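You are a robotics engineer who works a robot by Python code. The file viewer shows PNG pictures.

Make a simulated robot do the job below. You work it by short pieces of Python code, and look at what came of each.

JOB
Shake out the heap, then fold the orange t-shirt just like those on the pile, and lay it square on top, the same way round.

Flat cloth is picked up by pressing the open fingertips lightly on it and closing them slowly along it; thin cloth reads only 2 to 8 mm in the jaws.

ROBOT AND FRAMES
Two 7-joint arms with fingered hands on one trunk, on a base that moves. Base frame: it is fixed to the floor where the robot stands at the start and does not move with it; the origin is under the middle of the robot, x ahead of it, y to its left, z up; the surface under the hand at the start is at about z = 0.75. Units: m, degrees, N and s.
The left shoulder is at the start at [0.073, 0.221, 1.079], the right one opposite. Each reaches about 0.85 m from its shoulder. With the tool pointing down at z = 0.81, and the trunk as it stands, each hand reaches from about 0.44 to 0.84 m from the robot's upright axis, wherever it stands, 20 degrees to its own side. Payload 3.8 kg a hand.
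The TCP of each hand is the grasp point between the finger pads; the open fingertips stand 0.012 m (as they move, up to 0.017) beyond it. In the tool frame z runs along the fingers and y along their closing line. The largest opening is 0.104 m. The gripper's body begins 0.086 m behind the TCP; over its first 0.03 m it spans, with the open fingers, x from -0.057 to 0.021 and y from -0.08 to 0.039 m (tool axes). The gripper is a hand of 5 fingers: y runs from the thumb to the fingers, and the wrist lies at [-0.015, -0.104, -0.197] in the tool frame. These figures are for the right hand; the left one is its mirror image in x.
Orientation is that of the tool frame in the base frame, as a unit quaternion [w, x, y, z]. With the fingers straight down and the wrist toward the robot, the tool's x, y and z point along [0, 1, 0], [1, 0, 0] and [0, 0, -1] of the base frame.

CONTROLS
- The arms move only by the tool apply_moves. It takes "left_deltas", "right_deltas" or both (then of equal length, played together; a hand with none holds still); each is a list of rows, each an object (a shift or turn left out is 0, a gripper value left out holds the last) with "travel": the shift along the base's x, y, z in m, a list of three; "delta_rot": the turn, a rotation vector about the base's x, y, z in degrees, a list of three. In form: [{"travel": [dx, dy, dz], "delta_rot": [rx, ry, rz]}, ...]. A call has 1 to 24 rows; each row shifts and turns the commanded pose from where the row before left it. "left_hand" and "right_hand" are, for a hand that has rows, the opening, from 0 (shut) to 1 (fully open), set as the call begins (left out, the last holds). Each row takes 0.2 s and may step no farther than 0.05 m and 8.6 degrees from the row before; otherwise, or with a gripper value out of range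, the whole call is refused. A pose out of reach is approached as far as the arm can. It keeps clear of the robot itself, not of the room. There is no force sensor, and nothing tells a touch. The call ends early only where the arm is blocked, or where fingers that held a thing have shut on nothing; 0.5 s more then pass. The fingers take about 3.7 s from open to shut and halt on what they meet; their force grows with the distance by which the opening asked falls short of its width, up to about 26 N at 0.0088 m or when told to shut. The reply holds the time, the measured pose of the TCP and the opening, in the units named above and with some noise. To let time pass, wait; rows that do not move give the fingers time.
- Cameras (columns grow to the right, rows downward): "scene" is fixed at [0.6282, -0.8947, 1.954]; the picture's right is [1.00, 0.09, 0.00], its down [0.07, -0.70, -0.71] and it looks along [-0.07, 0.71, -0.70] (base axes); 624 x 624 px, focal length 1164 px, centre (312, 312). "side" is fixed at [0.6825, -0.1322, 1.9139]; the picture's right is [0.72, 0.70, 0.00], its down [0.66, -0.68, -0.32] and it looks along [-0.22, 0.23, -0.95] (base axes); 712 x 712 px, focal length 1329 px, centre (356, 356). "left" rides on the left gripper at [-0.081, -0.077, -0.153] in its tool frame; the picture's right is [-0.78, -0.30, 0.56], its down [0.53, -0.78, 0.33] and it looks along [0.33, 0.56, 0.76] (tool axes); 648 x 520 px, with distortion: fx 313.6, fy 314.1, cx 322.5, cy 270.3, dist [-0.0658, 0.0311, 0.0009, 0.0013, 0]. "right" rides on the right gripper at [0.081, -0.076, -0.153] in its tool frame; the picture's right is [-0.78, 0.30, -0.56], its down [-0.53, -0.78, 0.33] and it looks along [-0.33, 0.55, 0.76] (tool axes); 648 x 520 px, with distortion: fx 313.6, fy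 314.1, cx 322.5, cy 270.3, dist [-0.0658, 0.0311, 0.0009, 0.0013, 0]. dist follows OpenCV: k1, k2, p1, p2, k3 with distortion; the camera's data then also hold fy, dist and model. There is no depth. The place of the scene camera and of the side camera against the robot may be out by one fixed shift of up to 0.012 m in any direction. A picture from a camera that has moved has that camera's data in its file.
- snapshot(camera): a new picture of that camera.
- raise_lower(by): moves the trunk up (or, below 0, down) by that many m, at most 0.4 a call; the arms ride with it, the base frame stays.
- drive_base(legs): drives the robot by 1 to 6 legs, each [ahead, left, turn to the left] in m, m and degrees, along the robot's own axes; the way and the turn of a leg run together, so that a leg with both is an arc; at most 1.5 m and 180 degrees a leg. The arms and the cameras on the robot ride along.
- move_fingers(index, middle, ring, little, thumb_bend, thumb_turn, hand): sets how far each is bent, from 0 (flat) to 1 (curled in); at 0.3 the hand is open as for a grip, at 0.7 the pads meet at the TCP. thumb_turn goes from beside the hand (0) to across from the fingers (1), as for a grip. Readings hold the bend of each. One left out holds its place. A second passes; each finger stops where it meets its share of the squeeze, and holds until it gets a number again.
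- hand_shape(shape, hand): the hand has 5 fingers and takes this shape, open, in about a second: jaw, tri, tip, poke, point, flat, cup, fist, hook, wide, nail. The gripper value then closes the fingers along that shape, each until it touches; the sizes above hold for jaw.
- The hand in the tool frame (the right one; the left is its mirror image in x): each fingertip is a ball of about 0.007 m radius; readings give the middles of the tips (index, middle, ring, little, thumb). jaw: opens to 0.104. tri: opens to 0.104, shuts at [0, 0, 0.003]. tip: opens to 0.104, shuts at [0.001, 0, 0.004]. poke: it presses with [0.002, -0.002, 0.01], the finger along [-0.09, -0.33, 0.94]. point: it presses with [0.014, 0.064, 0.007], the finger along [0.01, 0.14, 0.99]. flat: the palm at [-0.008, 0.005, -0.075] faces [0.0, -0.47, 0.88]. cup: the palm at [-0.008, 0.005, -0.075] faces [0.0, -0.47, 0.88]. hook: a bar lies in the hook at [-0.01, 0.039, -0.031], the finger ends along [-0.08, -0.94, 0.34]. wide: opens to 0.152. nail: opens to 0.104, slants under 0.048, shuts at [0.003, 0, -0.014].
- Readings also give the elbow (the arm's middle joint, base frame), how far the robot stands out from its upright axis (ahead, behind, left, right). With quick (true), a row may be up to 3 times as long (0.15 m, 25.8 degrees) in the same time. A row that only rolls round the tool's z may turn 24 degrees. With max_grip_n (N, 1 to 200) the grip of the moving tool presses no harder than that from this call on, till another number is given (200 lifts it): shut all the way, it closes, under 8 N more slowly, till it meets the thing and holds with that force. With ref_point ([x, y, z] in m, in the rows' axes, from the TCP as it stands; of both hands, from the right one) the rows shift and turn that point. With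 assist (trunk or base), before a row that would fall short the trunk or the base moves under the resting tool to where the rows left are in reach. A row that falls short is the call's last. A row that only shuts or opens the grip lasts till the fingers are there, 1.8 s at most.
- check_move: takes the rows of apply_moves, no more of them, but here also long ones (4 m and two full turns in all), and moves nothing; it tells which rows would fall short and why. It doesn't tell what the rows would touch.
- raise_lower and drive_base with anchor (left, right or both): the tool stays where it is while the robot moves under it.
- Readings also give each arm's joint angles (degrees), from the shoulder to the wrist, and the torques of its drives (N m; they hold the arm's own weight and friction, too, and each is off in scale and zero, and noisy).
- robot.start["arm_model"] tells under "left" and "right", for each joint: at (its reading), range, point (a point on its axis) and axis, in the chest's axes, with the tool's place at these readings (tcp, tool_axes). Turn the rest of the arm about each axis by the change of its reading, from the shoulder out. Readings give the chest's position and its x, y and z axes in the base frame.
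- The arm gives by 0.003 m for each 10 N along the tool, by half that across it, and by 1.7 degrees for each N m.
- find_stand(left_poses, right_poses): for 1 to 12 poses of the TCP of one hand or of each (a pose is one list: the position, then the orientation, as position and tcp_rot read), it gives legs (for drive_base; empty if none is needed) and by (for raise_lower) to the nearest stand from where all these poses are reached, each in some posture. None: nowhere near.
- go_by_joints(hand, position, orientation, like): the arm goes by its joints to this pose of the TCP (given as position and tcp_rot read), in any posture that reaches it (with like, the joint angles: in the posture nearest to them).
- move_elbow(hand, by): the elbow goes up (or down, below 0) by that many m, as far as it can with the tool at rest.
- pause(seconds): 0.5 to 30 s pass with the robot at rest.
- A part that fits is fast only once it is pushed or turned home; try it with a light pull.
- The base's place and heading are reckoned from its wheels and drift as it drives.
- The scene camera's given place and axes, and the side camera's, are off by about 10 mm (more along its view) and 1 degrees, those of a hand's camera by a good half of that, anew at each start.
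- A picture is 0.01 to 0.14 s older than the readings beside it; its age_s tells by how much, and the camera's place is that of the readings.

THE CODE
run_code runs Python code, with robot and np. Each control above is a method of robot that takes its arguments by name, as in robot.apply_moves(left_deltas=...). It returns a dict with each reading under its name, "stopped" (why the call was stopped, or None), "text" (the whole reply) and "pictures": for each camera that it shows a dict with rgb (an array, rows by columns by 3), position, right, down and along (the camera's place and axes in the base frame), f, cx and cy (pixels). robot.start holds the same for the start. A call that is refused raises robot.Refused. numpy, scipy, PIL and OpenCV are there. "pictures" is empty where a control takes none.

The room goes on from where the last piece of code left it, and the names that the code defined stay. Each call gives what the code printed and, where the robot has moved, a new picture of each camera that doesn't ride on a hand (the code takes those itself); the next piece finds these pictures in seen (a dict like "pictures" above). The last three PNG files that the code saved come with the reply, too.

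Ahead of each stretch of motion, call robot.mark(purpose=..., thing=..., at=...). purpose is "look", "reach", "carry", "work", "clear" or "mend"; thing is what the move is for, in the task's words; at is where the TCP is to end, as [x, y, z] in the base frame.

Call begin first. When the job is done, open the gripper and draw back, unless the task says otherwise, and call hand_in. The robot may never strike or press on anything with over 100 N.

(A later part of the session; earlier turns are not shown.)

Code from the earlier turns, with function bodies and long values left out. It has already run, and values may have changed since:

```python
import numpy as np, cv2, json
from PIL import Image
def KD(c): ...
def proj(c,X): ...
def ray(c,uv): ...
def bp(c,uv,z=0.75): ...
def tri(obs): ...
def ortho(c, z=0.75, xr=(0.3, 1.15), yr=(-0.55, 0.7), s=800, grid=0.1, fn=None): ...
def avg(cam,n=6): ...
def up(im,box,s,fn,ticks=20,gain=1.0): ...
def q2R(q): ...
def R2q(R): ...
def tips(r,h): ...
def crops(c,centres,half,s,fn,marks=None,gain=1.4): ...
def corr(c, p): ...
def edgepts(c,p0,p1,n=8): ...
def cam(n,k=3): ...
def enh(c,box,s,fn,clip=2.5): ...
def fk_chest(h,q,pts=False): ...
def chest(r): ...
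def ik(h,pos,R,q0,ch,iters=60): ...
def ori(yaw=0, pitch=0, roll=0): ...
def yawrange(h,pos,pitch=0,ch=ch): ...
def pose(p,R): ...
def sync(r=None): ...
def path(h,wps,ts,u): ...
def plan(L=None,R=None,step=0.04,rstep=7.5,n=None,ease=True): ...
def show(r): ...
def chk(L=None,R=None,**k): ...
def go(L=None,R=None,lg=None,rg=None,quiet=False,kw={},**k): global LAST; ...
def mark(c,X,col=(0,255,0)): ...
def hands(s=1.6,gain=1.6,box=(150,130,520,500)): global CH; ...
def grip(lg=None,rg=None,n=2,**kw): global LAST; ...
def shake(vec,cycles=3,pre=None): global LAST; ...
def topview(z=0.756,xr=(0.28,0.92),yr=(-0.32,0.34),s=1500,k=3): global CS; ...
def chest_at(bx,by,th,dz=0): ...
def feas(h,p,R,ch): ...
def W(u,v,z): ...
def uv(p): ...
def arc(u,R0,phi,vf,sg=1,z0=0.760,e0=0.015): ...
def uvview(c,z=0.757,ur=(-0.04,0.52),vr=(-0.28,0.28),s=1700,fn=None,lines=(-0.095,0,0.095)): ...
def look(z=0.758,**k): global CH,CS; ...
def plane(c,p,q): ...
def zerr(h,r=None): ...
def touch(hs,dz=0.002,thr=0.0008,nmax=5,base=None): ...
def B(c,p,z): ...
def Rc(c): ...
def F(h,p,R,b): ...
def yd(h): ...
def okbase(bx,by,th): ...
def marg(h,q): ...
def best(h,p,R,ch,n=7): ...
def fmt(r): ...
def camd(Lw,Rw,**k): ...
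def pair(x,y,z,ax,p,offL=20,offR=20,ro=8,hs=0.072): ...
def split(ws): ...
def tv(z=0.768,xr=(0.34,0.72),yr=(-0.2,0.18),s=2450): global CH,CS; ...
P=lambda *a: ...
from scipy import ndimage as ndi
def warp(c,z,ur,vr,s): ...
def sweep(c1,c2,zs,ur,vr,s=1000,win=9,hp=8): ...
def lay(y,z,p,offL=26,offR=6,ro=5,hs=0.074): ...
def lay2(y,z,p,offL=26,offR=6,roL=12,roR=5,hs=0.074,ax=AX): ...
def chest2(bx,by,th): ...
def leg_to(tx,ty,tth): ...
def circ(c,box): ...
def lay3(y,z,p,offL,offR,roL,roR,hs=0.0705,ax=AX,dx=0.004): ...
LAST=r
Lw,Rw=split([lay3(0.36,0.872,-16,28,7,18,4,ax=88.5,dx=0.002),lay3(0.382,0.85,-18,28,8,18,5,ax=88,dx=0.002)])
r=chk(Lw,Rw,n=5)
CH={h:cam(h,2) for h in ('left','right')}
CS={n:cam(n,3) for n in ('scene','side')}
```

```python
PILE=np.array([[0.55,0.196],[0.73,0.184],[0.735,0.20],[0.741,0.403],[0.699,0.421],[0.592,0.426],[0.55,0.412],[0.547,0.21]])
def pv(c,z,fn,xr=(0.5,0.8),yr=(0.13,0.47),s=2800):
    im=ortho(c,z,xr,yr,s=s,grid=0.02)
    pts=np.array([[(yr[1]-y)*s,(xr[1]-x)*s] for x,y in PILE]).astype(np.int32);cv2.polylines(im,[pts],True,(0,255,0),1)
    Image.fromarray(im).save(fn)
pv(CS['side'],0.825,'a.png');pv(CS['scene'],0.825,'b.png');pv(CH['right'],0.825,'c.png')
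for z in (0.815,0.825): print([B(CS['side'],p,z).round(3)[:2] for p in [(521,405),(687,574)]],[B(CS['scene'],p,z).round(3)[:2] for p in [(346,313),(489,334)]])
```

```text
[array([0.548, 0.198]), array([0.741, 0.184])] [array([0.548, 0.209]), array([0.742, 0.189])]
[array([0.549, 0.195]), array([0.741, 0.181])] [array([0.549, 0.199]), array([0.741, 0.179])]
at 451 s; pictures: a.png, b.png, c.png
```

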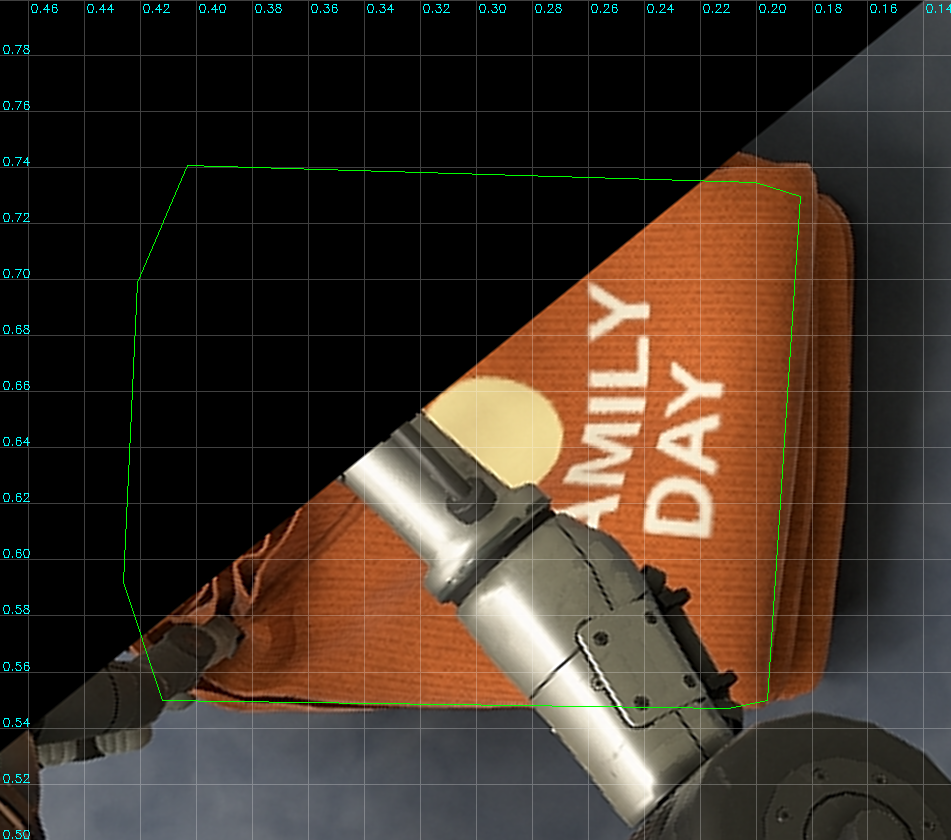

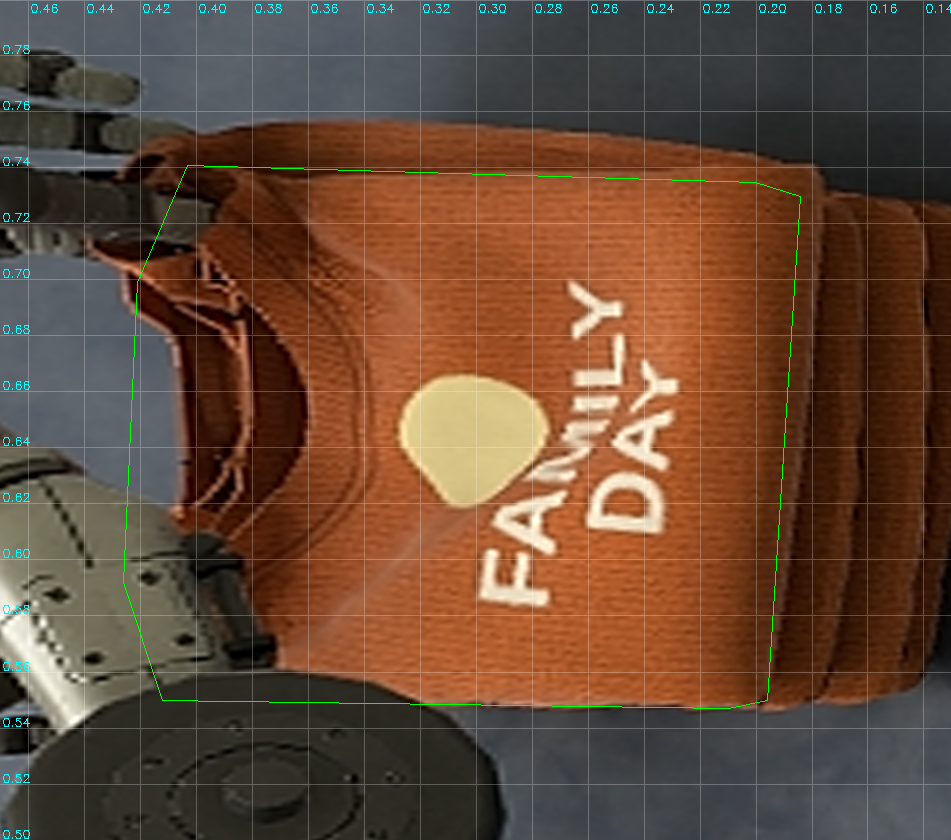

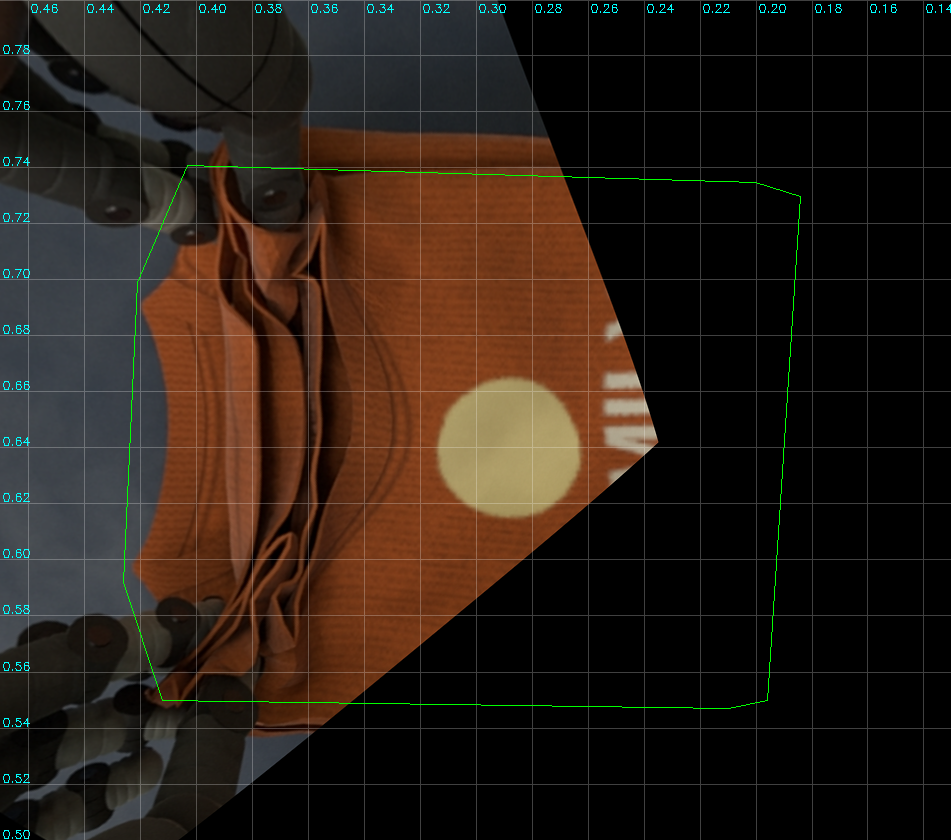

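```python
for p,y,roL,roR,offL,offR in [(-28,0.392,22,6,30,10),(-26,0.392,22,5,30,8),(-24,0.392,21,5,29,8)]:
    Lw,Rw=split([lay3(y,0.837,p,offL,offR,roL,roR,ax=87.5,dx=0.001,hs=0.072)])
    print(p,camd(Lw,Rw,n=3).round(3));r=chk(Lw,Rw,n=3)
```

```text
-28 [0.062 0.061 0.06  0.058]
3 rows: right hand would fall short: row 3 (row 3: the arm is stretched; short by 0.006 m and 3.0 degrees; the last pose is in reach with the trunk moved by -0.15 m; with assist the robot looks for a place from which the rows are in reach)
left fingertips at the last pose, as now bent (base frame): [[0.584, 0.395, 0.831], [0.57, 0.403, 0.826], [0.551, 0.404, 0.826], [0.539, 0.418, 0.831], [0.572, 0.388, 0.838]]
right fingertips at the last pose, as now bent (base frame): [[0.713, 0.391, 0.83], [0.728, 0.393, 0.83], [0.746, 0.392, 0.832], [0.762, 0.4, 0.842], [0.717, 0.379, 0.839]]
-26 [0.062 0.061 0.061 0.06 ]
3 rows: every row is in reach
left fingertips at the last pose, as now bent (base frame): [[0.584, 0.395, 0.832], [0.57, 0.403, 0.826], [0.551, 0.405, 0.826], [0.539, 0.418, 0.831], [0.572, 0.388, 0.838]]
right fingertips at the last pose, as now bent (base frame): [[0.713, 0.392, 0.83], [0.728, 0.393, 0.831], [0.746, 0.391, 0.833], [0.763, 0.399, 0.843], [0.717, 0.379, 0.838]]
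-24 [0.062 0.062 0.061 0.061]
3 rows: every row is in reach
left fingertips at the last pose, as now bent (base frame): [[0.584, 0.395, 0.832], [0.57, 0.403, 0.826], [0.551, 0.405, 0.826], [0.539, 0.418, 0.832], [0.572, 0.388, 0.838]]
right fingertips at the last pose, as now bent (base frame): [[0.713, 0.392, 0.83], [0.728, 0.393, 0.831], [0.746, 0.391, 0.833], [0.763, 0.399, 0.843], [0.717, 0.379, 0.838]]
at 451 s; pictures: scene, side
```

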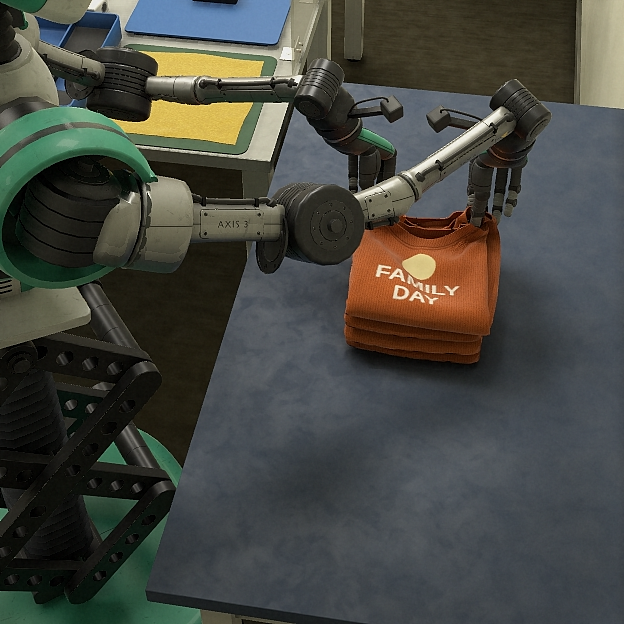

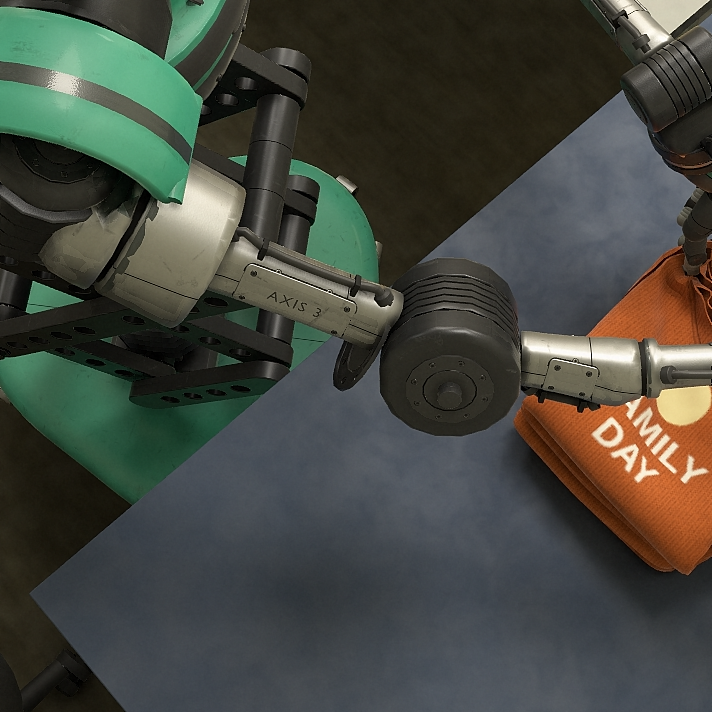

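```python
Lw,Rw=split([lay3(0.392,0.837,-24,29,8,21,5,ax=87.5,dx=0.001,hs=0.072)])
go(Lw,Rw,n=3)
CH={h:cam(h,2) for h in ('left','right')};CS={n:cam(n,3) for n in ('scene','side')}
pv(CS['side'],0.825,'a.png');pv(CS['scene'],0.825,'b.png')
Image.fromarray(np.clip(np.hstack([CH['left']['rgb'],CH['right']['rgb']])*1.3,0,255).astype(np.uint8)).save('c.png')
```

```text
t=452.9 stop=None
 left: [0.5759, 0.395, 0.8364] err [ 0.8 -0.1 -0.6] 0.2deg gap 0.0 bend [0.68, 0.69, 0.71, 0.72, 0.69, 1.0] elbow [0.18, 0.492, 0.9621]
    q [53.5, 5.9, -51.1, 83.4, 29.8, -87.9, 84.6] tq [12.17, -2.63, 5.01, 4.97, -0.35, 0.18, -0.05]
 right: [0.7188, 0.3894, 0.8358] err [-0.2  0.5 -1.2] 0.3deg gap 0.0 bend [0.68, 0.71, 0.72, 0.72, 0.68, 1.0] elbow [0.4969, 0.1739, 1.1051]
    q [83.4, 2.0, -33.3, 12.2, 46.1, -81.8, -53.6] tq [21.05, -1.03, 1.2, 4.87, 0.36, 0.28, -0.15]
at 453 s; pictures: scene, side, a.png, b.png, c.png
```

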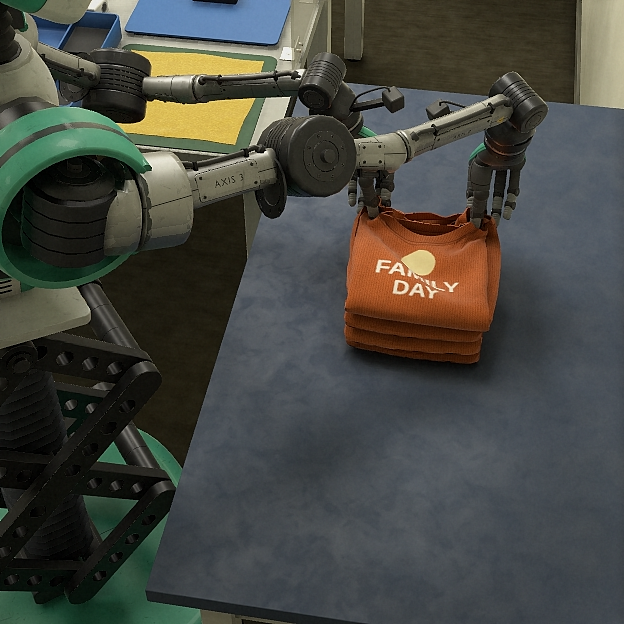

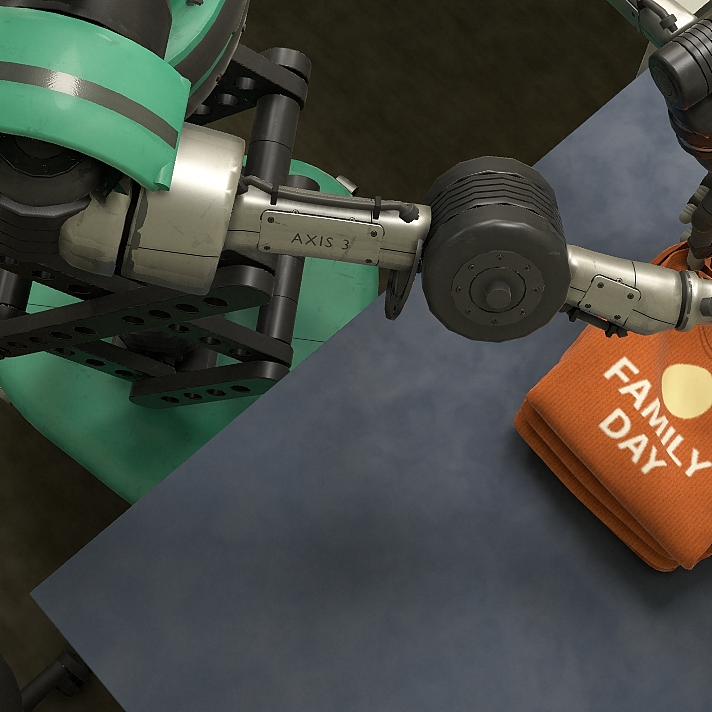

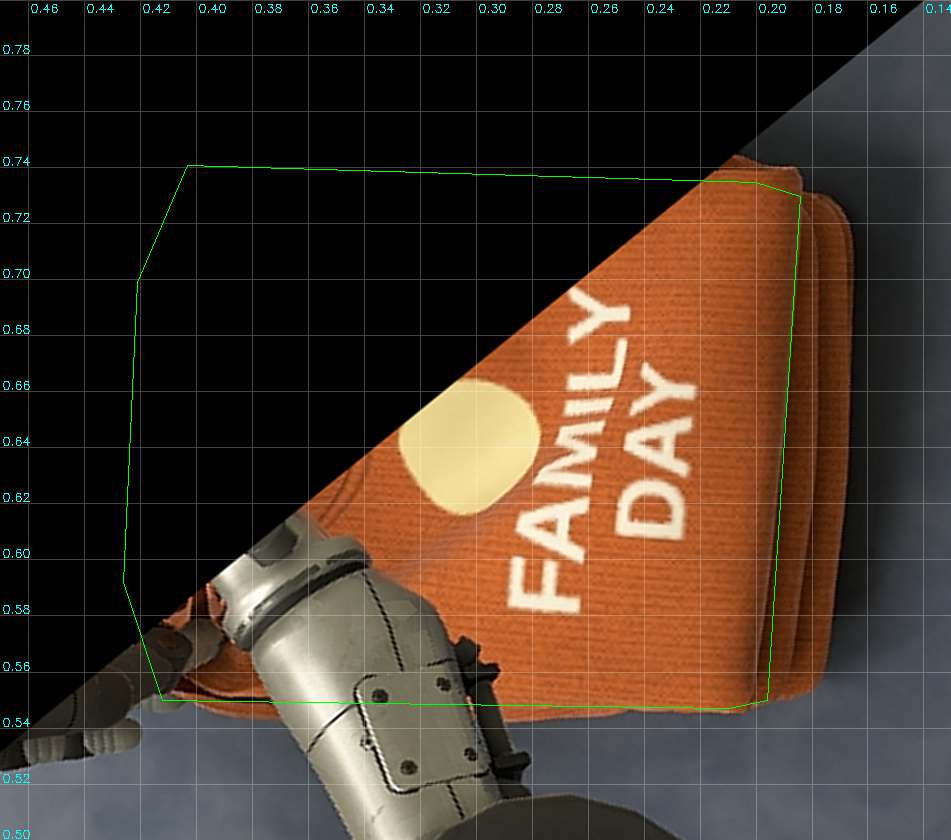

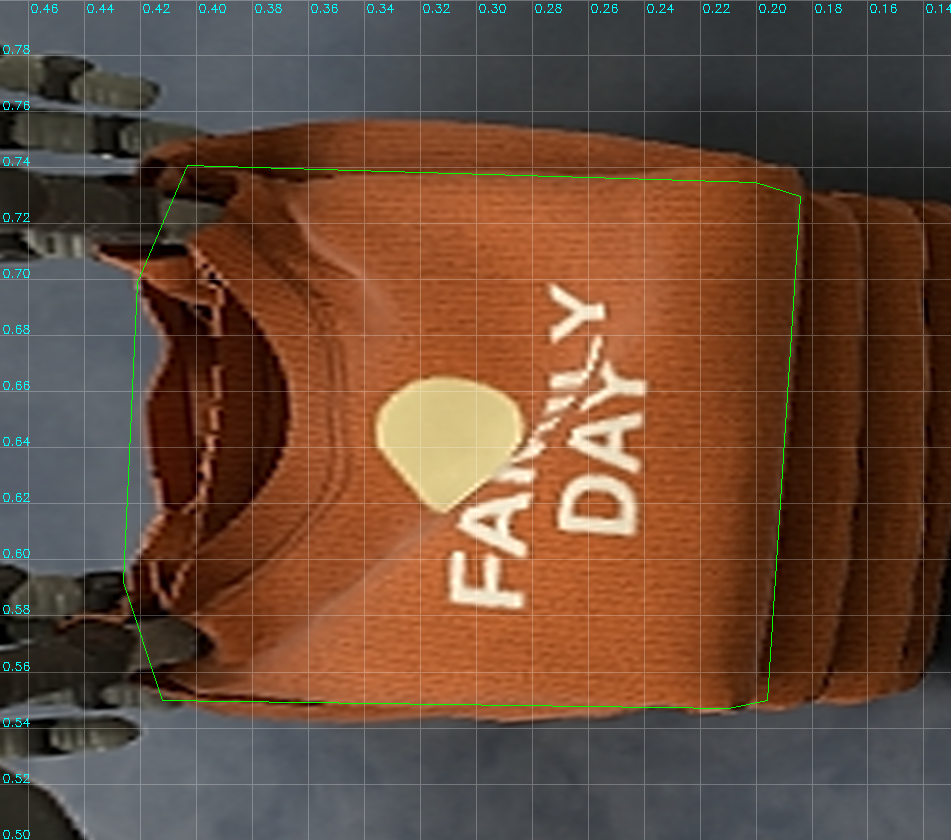

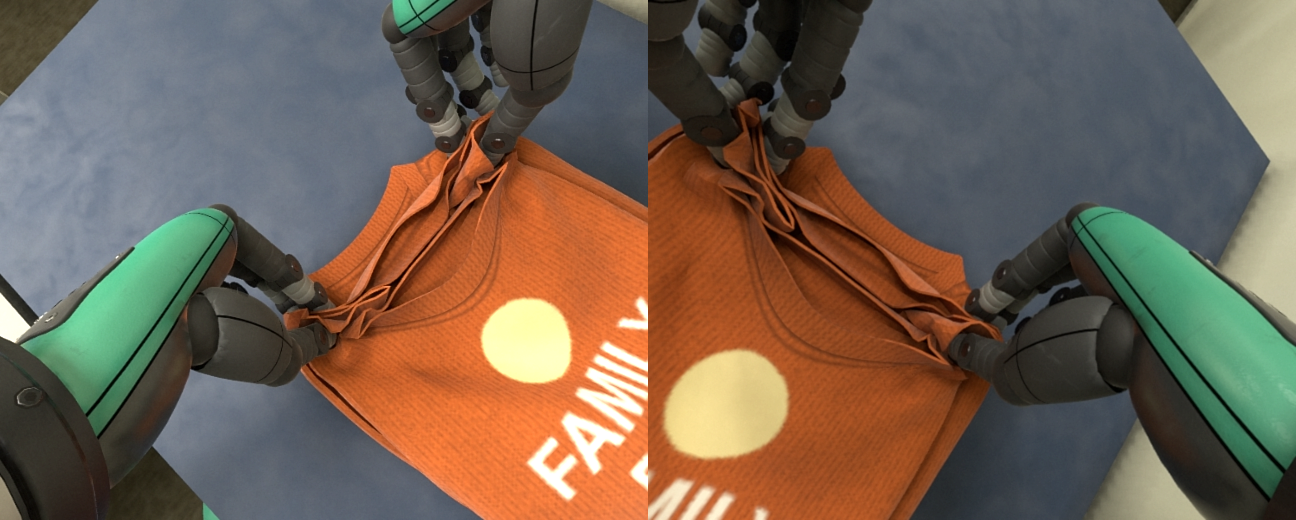

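```python
robot.mark(purpose='clear',thing='folded orange t-shirt on the pile',at=[0.72,0.44,0.86])
Lw,Rw=split([lay3(0.409,0.838,-10,27,6,16,3,ax=87.5,dx=0.001,hs=0.072)])
print(camd(Lw,Rw,n=6).round(3));r=chk(Lw,Rw,n=6)
if 'every row is in reach' in r['text']:
    go(Lw,Rw,lg=0.32,rg=0.32,n=6,ease=False)
    for h in ('left','right'): print(h,np.round(tips(LAST,h),3).tolist())
    CH={h:cam(h,2) for h in ('left','right')};CS={n:cam(n,3) for n in ('scene','side')}
    pv(CS['scene'],0.825,'b.png')
    up(CH['left']['rgb'],(250,90,648,480),2.3,'a.png',gain=1.3);up(CH['right']['rgb'],(0,90,400,480),2.3,'c.png',gain=1.3)
```

```text
[0.061 0.062 0.063 0.064 0.065 0.066 0.067]
6 rows: every row is in reach
left fingertips at the last pose, as now bent (base frame): [[0.585, 0.413, 0.833], [0.571, 0.423, 0.829], [0.552, 0.424, 0.829], [0.539, 0.435, 0.837], [0.573, 0.405, 0.837]]
right fingertips at the last pose, as now bent (base frame): [[0.713, 0.411, 0.831], [0.728, 0.411, 0.833], [0.747, 0.408, 0.834], [0.763, 0.412, 0.846], [0.717, 0.395, 0.836]]
t=454.8 stop=None
 left: [0.5765, 0.4121, 0.838] err [ 0.9 -0.   0. ] 0.2deg gap 0.0346 bend [0.58, 0.57, 0.58, 0.57, 0.57, 1.0] elbow [0.1812, 0.497, 0.9659]
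    q [55.0, 7.0, -57.9, 87.1, 18.2, -89.7, 87.7] tq [11.91, -2.94, 5.94, 5.01, -0.52, 0.29, -0.01]
 right: [0.7211, 0.4066, 0.837] err [ 1.6  0.7 -1. ] 0.4deg gap 0.0338 bend [0.57, 0.57, 0.57, 0.57, 0.57, 1.0] elbow [0.5068, 0.1171, 1.034]
    q [68.2, 11.9, -27.9, 41.9, 51.7, -80.8, -47.8] tq [20.65, -0.79, 2.9, 5.36, 0.49, 0.38, -0.06]
left [[0.594, 0.429, 0.831], [0.579, 0.436, 0.826], [0.565, 0.444, 0.826], [0.55, 0.455, 0.833], [0.565, 0.389, 0.84]]
right [[0.714, 0.429, 0.83], [0.731, 0.431, 0.828], [0.747, 0.432, 0.832], [0.763, 0.437, 0.842], [0.723, 0.381, 0.839]]
at 455 s; pictures: scene, side, b.png, a.png, c.png
```

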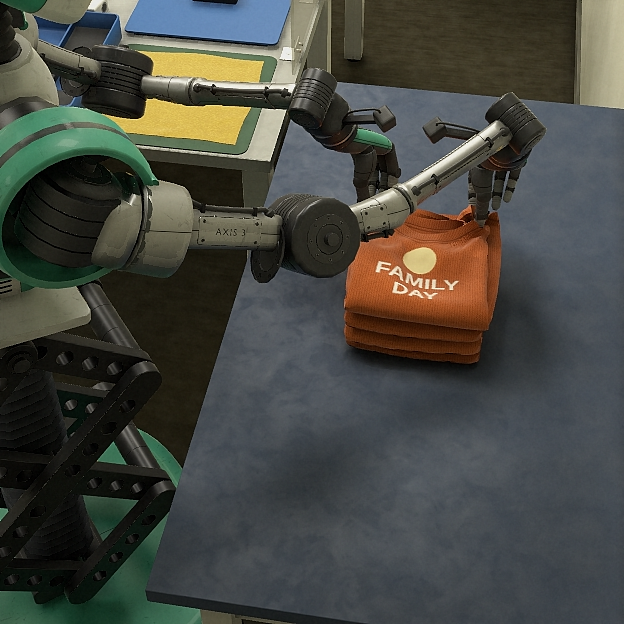

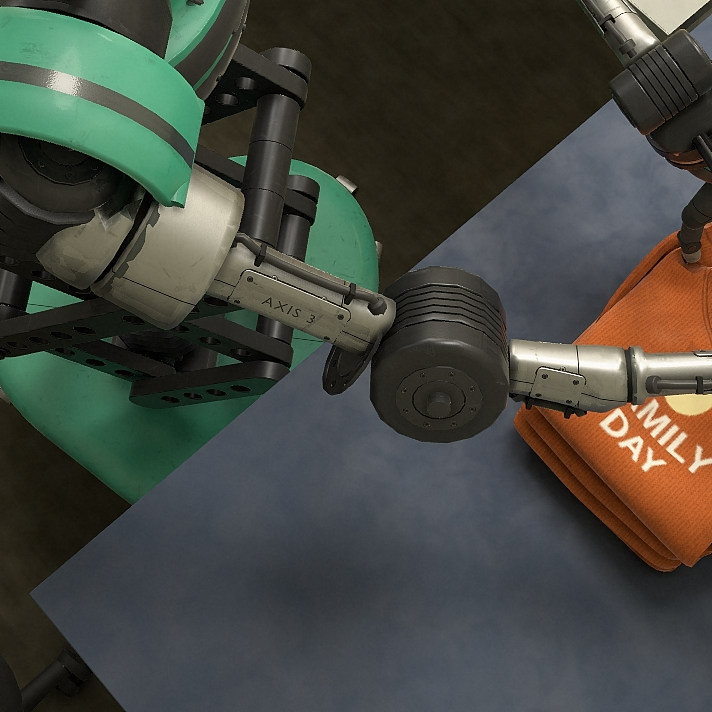

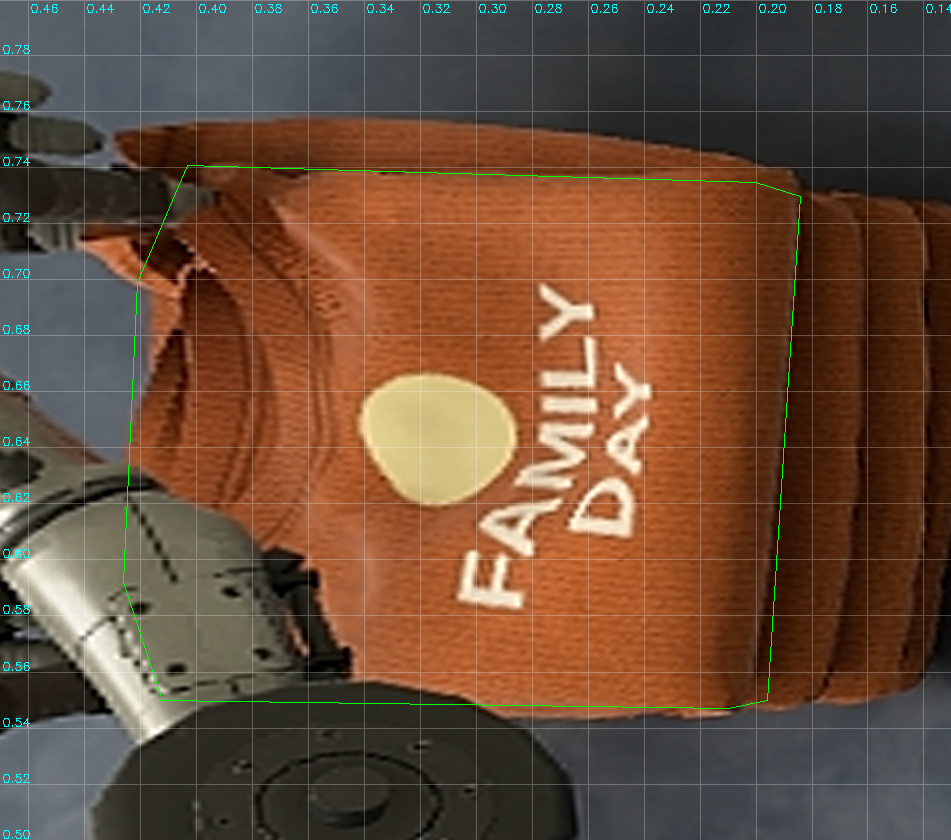

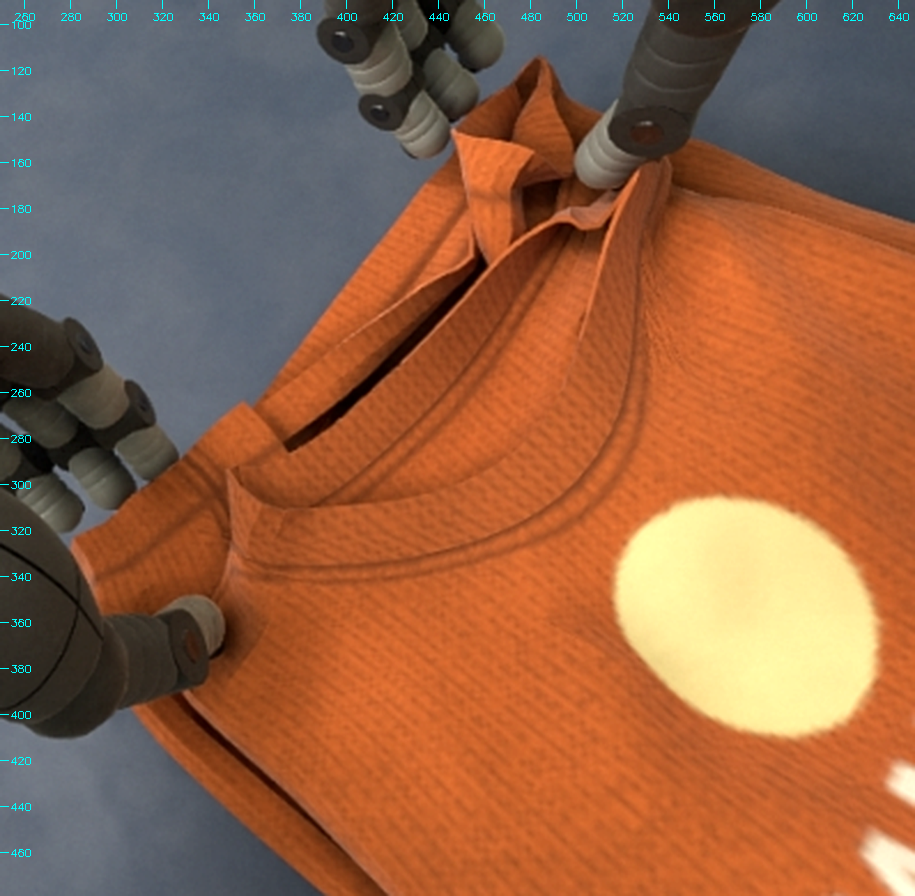

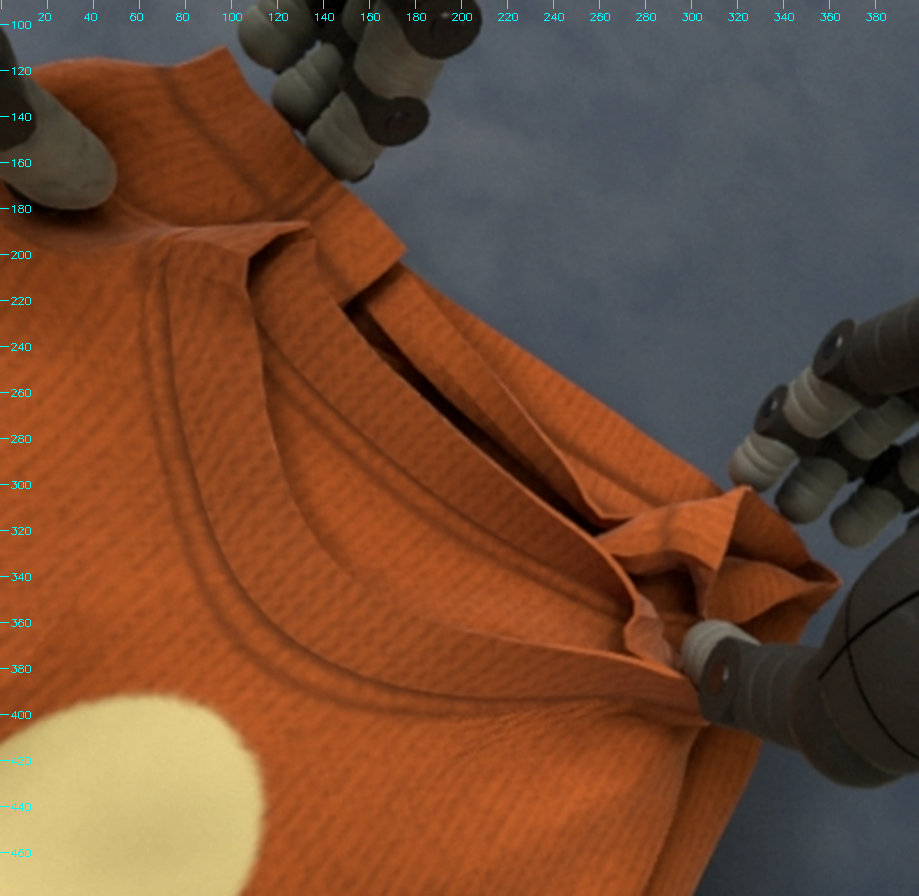

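```python
Lw,Rw=split([lay3(0.413,0.875,-2,26,5,14,3,ax=87.5,dx=0.001,hs=0.072)])
go(Lw,Rw,n=4)
CH={h:cam(h,3) for h in ('left','right')};CS={n:cam(n,3) for n in ('scene','side')}
pv(CH['left'],0.828,'a.png',yr=(0.25,0.47));pv(CH['right'],0.828,'b.png',yr=(0.25,0.47))
Image.fromarray(np.clip(np.hstack([CH['left']['rgb'],CH['right']['rgb']])*1.3,0,255).astype(np.uint8)).save('c.png')
```

```text
t=456.0 stop=None
 left: [0.5765, 0.4159, 0.8745] err [ 0.7 -0.2 -0.5] 0.3deg gap 0.0346 bend [0.58, 0.57, 0.58, 0.57, 0.57, 1.0] elbow [0.1908, 0.5029, 0.9801]
    q [59.0, 6.9, -61.2, 90.9, 13.9, -95.2, 89.5] tq [12.39, -3.58, 6.54, 4.28, -0.65, 0.26, -0.04]
 right: [0.7203, 0.4103, 0.8732] err [ 0.7  0.4 -1.8] 0.1deg gap 0.0338 bend [0.57, 0.57, 0.57, 0.57, 0.57, 1.0] elbow [0.5091, 0.0949, 1.0178]
    q [64.4, 15.2, -23.1, 52.7, 55.5, -81.7, -45.4] tq [20.08, -0.29, 3.39, 5.61, 0.64, 0.57, -0.12]
at 456 s; pictures: scene, side, a.png, b.png, c.png
```

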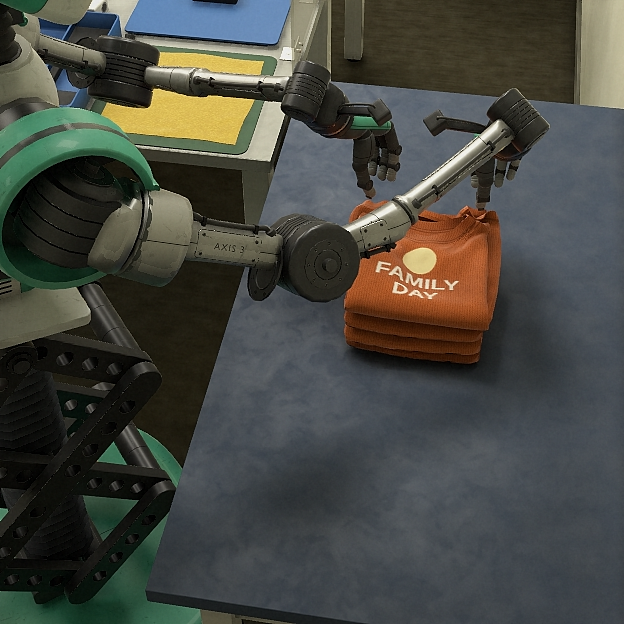

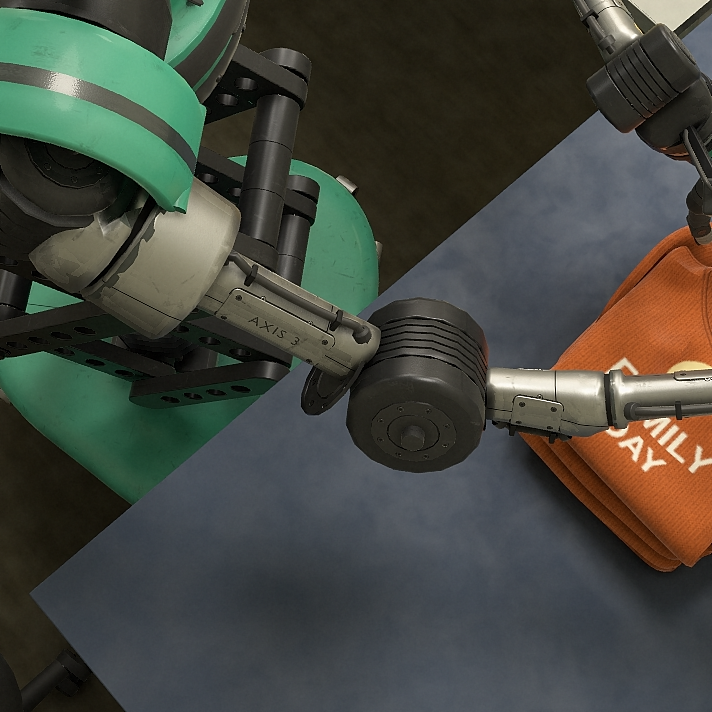

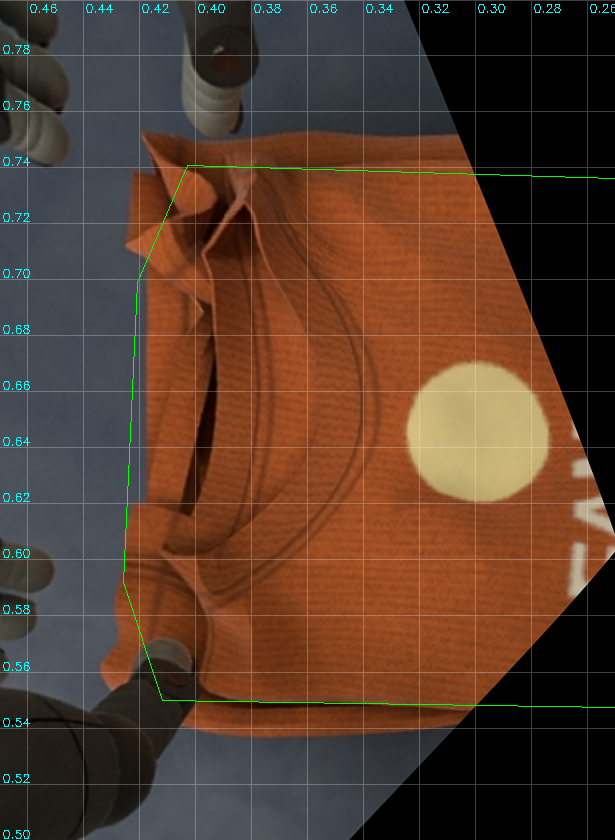

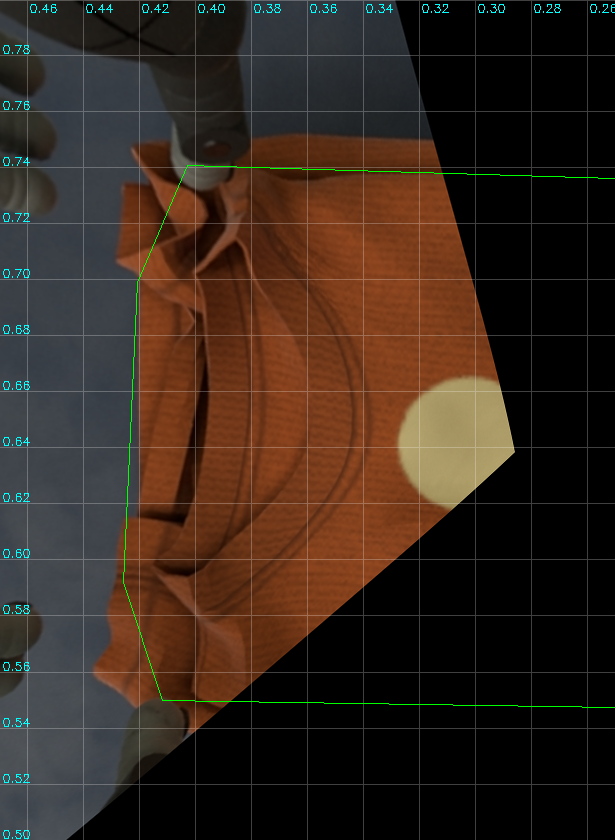

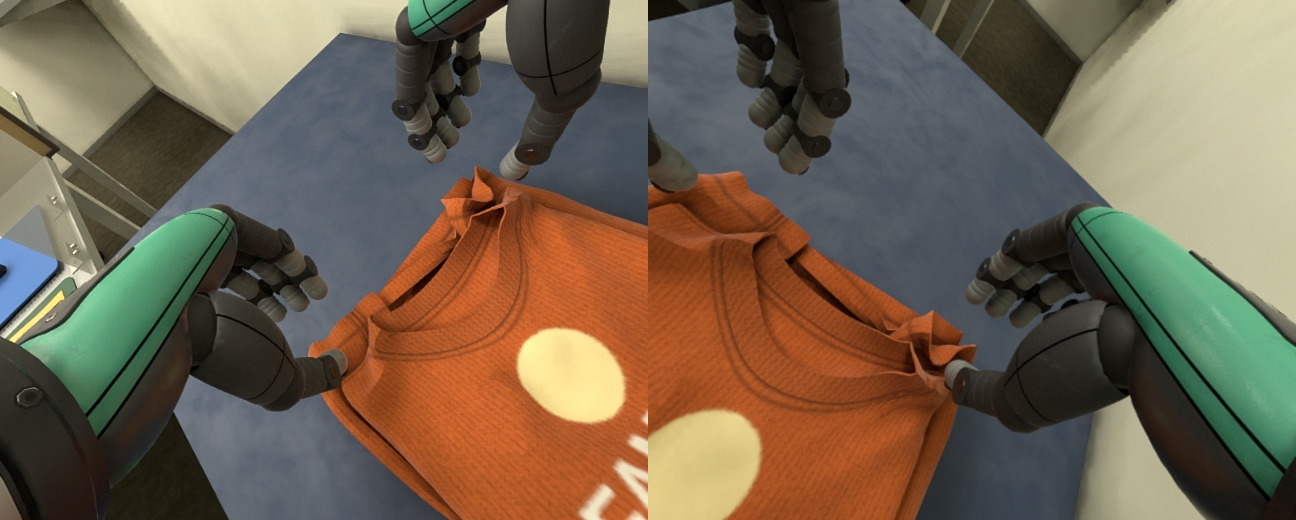

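```python
CH={h:cam(h,6) for h in ('left','right')};CS={n:cam(n,8) for n in ('scene','side')}
def warpxy(c,z,xr,yr,s):
    Wd=int(round((yr[1]-yr[0])*s));H=int(round((xr[1]-xr[0])*s))
    yy,xx=np.meshgrid(yr[1]-(np.arange(Wd)+.5)/s,xr[1]-(np.arange(H)+.5)/s)
    p=proj(c,np.c_[xx.ravel(),yy.ravel(),np.full(Wd*H,z)]).astype(np.float32)
    g=np.log(c['rgb'][...,1].astype(np.float32)+c['rgb'][...,0]+16)
    return cv2.remap(g,p[:,0].reshape(H,Wd),p[:,1].reshape(H,Wd),cv2.INTER_LINEAR,borderMode=cv2.BORDER_REPLICATE)
def hmap(c1,c2,xr=(0.53,0.77),yr=(0.17,0.45),zs=np.arange(0.79,0.87,0.002),win=6,hp=7,step=0.02,xs=None,ys=None):
    S=[]
    for z in zs:
        a=warpxy(c1,z,xr,yr,1000);b=warpxy(c2,z,xr,yr,1000)
        a=ndi.gaussian_filter(a,1.0)-ndi.gaussian_filter(a,hp);b=ndi.gaussian_filter(b,1.0)-ndi.gaussian_filter(b,hp)
        f=lambda x:ndi.gaussian_filter(x,win)
        S.append(f(a*b)/np.sqrt(f(a*a)*f(b*b)+1e-10))
    S=np.array(S);Zm,Q=zs[S.argmax(0)],S.max(0)
    xs=np.arange(0.74,0.545,-step) if xs is None else xs;ys=np.arange(0.42,0.19,-step) if ys is None else ys
    print('y    ',' '.join(f'{y:5.3f}' for y in ys))
    for x in xs:
        i=int((xr[1]-x)*1000);print(f'{x:.3f}',' '.join((f'{(Zm[i,int((yr[1]-y)*1000)]-0.8)*1000:4.0f} ' if Q[i,int((yr[1]-y)*1000)]>0.6 else '   . ') for y in ys))
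hmap(CH['left'],CH['right'],ys=np.arange(0.42,0.295,-0.01),xs=np.arange(0.74,0.545,-0.01),win=5)
hmap(CS['scene'],CS['side'],ys=np.arange(0.38,0.19,-0.02),win=8)
for a,b in [((370,317),(129,233)),((377,355),(68,240)),((506,203),(292,378))]: print(tri([(CH['left'],a),(CH['right'],b)]))
up(CH['left']['rgb'],(290,150,560,440),3.4,'a.png',gain=1.4);up(CH['right']['rgb'],(0,150,350,440),3.0,'b.png',gain=1.5)
```

```text
y     0.420 0.410 0.400 0.390 0.380 0.370 0.360 0.350 0.340 0.330 0.320 0.310 0.300
0.740    .     .     .     .     .    34    36    36    36    36    36     .    28 
0.730    .     .     .     .     .     .    40    40    40     .     .     .    34 
0.720    .    54    52     .     .     .     .    42    44    46    44    42    40 
0.710   44    52    48    40     .     .     .    50    52    52    52    66     . 
0.700   48    50    50    42     .     .    52    50    54    54    52    48     . 
0.690   50    52    58     .     .     .    54    52    50    58    52    54     . 
0.680   56    36    60     .     .    56    56    56    56    48    46    42    42 
0.670   60    68    66     .     .    62    60    60    60    36    38    42    44 
0.660  -10   -10    68     .     .   -10    66    68    66    32    36    40    44 
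0.650  -10   -10   -10     0     .     4     8     .     .    22    26    40    42 
0.640  -10   -10   -10     4     .    18    16    16     .     .    46    42    38 
0.630   -8   -10    -8    16     .    26    24    24    24    50    46    42    42 
0.620    .     6    12    26    30    30    26    26    26    44    42     .     . 
0.610   38    42     .    30    30    28    26    26    38    42    42     .     . 
0.600   40     .    48    46    32    30    28    26    44    46     .     .     . 
0.590   40     .    50    50    38    34    36    44     .     .     .     .     . 
0.580   38    54     .    42    44    42    50    46    68     .     .     .     . 
0.570    .     .     .    36    46    36    52    20     .     .     .     .     . 
0.560    .     4    12    38     .     .     .     .     .     .     .     .     . 
0.550    .     4    38    40     .     .     .     .     .     .     .     .     . 
y     0.380 0.360 0.340 0.320 0.300 0.280 0.260 0.240 0.220 0.200
0.740    .     .     .     .     .     .     .     .     .    22 
0.720    .     .     .    62     .     .     .     .    32    48 
0.700    .     .     .     .     .     .    34    38    44    42 
0.680    .     .     .     .     .     .    34    36    40    42 
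0.660    .     .     .     .     .     .    34    38    42    22 
0.640    .     .     .     .     .    68     .     .    46    22 
0.620    .     .     .     .     .     .     .     .     .    22 
0.600    .     .     .     .     .     .     .     .     .     . 
0.580    .     .     .     .     .     .     .     .     .     . 
0.560    .     .     .     .     .     .     .     .     .     . 
(array([0.602617  , 0.4088006 , 0.84120076]), [0.0022, 0.0022])
(array([0.58541738, 0.38791759, 0.84507073]), [0.0017, 0.0017])
(array([0.72904086, 0.38534151, 0.83197999]), [0.0036, 0.0036])
at 456 s; pictures: a.png, b.png
```

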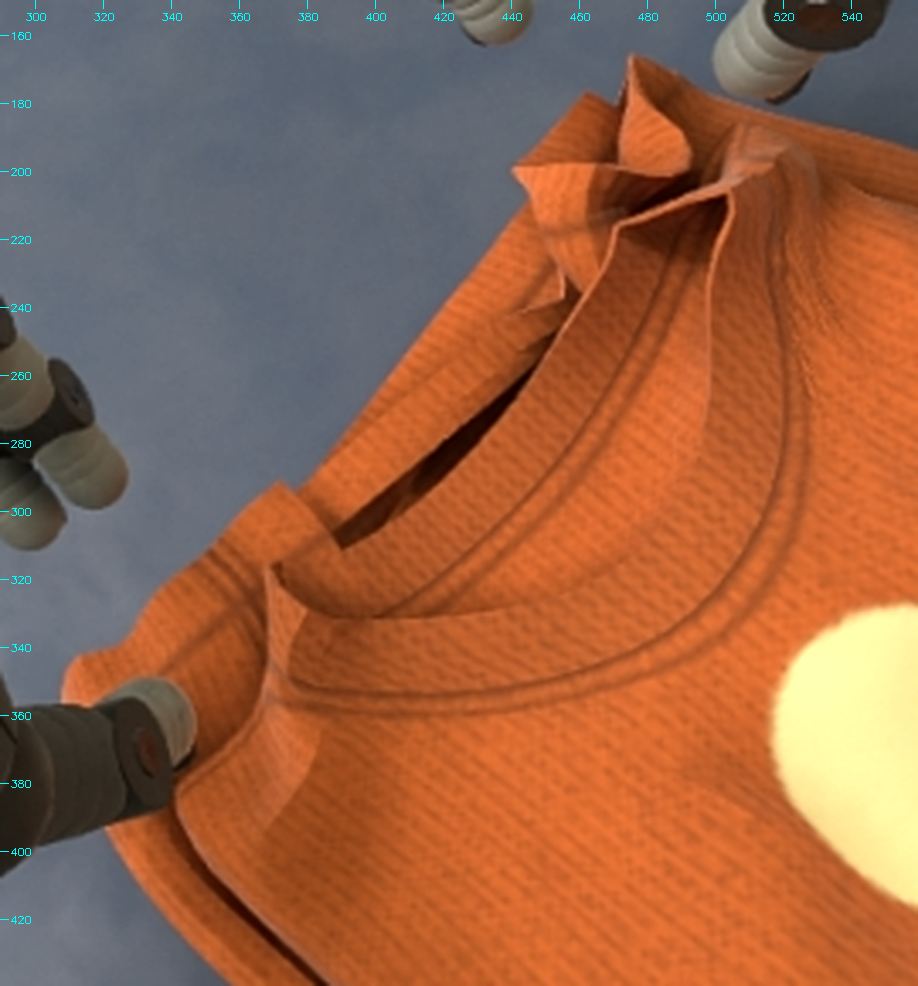

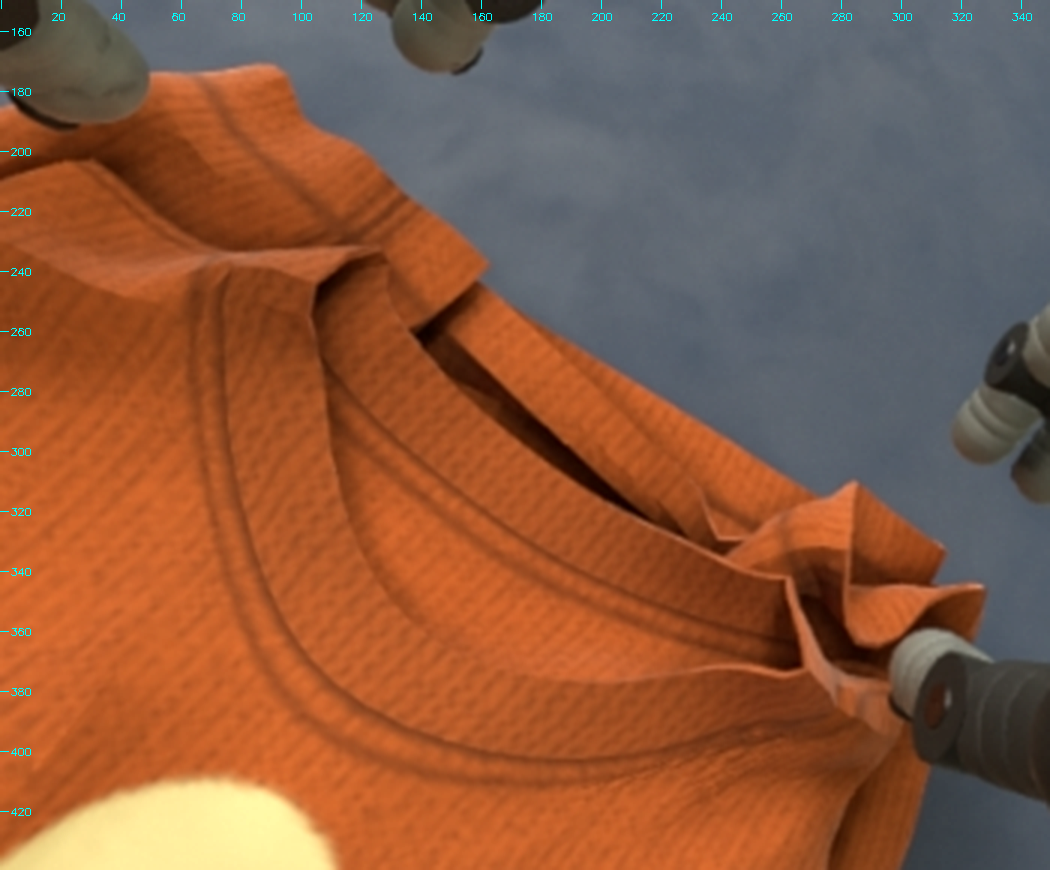

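```python
robot.mark(purpose='mend',thing='folded orange t-shirt (draw the collar over the hem)',at=[0.718,0.384,0.841])
RL=ori(64,3,-8);RR=ori(92,3,4)
Lw=[(P(0.571,0.393,0.862),RL),(P(0.571,0.392,0.843),RL)];Rw=[(P(0.718,0.385,0.864),RR),(P(0.718,0.384,0.841),RR)]
print(camd(Lw,Rw,n=5).round(3));r=chk(Lw,Rw,n=5)
if 'every row is in reach' in r['text'] and camd(Lw,Rw,n=5).min()>0.056:
    go(Lw,Rw,lg=0.28,rg=0.28,n=5)
    for h in ('left','right'): print(h,np.round(tips(LAST,h),3).tolist())
    CH={h:cam(h,3) for h in ('left','right')}
    up(CH['left']['rgb'],(250,90,600,440),2.7,'a.png',gain=1.4);up(CH['right']['rgb'],(50,90,400,440),2.7,'b.png',gain=1.5)
```

```text
[0.072 0.071 0.069 0.065 0.065 0.065]
5 rows: every row is in reach
left fingertips at the last pose, as now bent (base frame): [[0.588, 0.411, 0.841], [0.573, 0.418, 0.838], [0.558, 0.425, 0.84], [0.543, 0.434, 0.85], [0.561, 0.369, 0.838]]
right fingertips at the last pose, as now bent (base frame): [[0.711, 0.409, 0.838], [0.728, 0.41, 0.836], [0.745, 0.41, 0.839], [0.761, 0.412, 0.85], [0.719, 0.36, 0.836]]
t=457.6 stop=None
 left: [0.5717, 0.3911, 0.8427] err [ 0.7 -0.9 -0.3] 0.3deg gap 0.0266 bend [0.59, 0.59, 0.59, 0.59, 0.6, 1.0] elbow [0.205, 0.4759, 0.9749]
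    q [58.4, 1.3, -68.1, 85.8, 6.6, -99.3, 93.4] tq [11.45, -3.59, 6.11, 4.67, -0.8, 0.1, 0.0]
 right: [0.7189, 0.3851, 0.8396] err [ 0.9  1.1 -1.4] 0.2deg gap 0.0301 bend [0.59, 0.59, 0.59, 0.58, 0.58, 1.0] elbow [0.5, 0.0639, 0.986]
    q [55.7, 18.7, -18.8, 58.9, 59.5, -78.7, -48.7] tq [18.24, 1.21, 3.55, 5.86, 0.67, 0.52, -0.07]
left [[0.587, 0.409, 0.841], [0.572, 0.416, 0.838], [0.557, 0.423, 0.84], [0.542, 0.432, 0.85], [0.563, 0.371, 0.839]]
right [[0.712, 0.406, 0.837], [0.728, 0.408, 0.837], [0.745, 0.408, 0.839], [0.763, 0.411, 0.85], [0.72, 0.362, 0.835]]
at 458 s; pictures: scene, side, a.png, b.png
```

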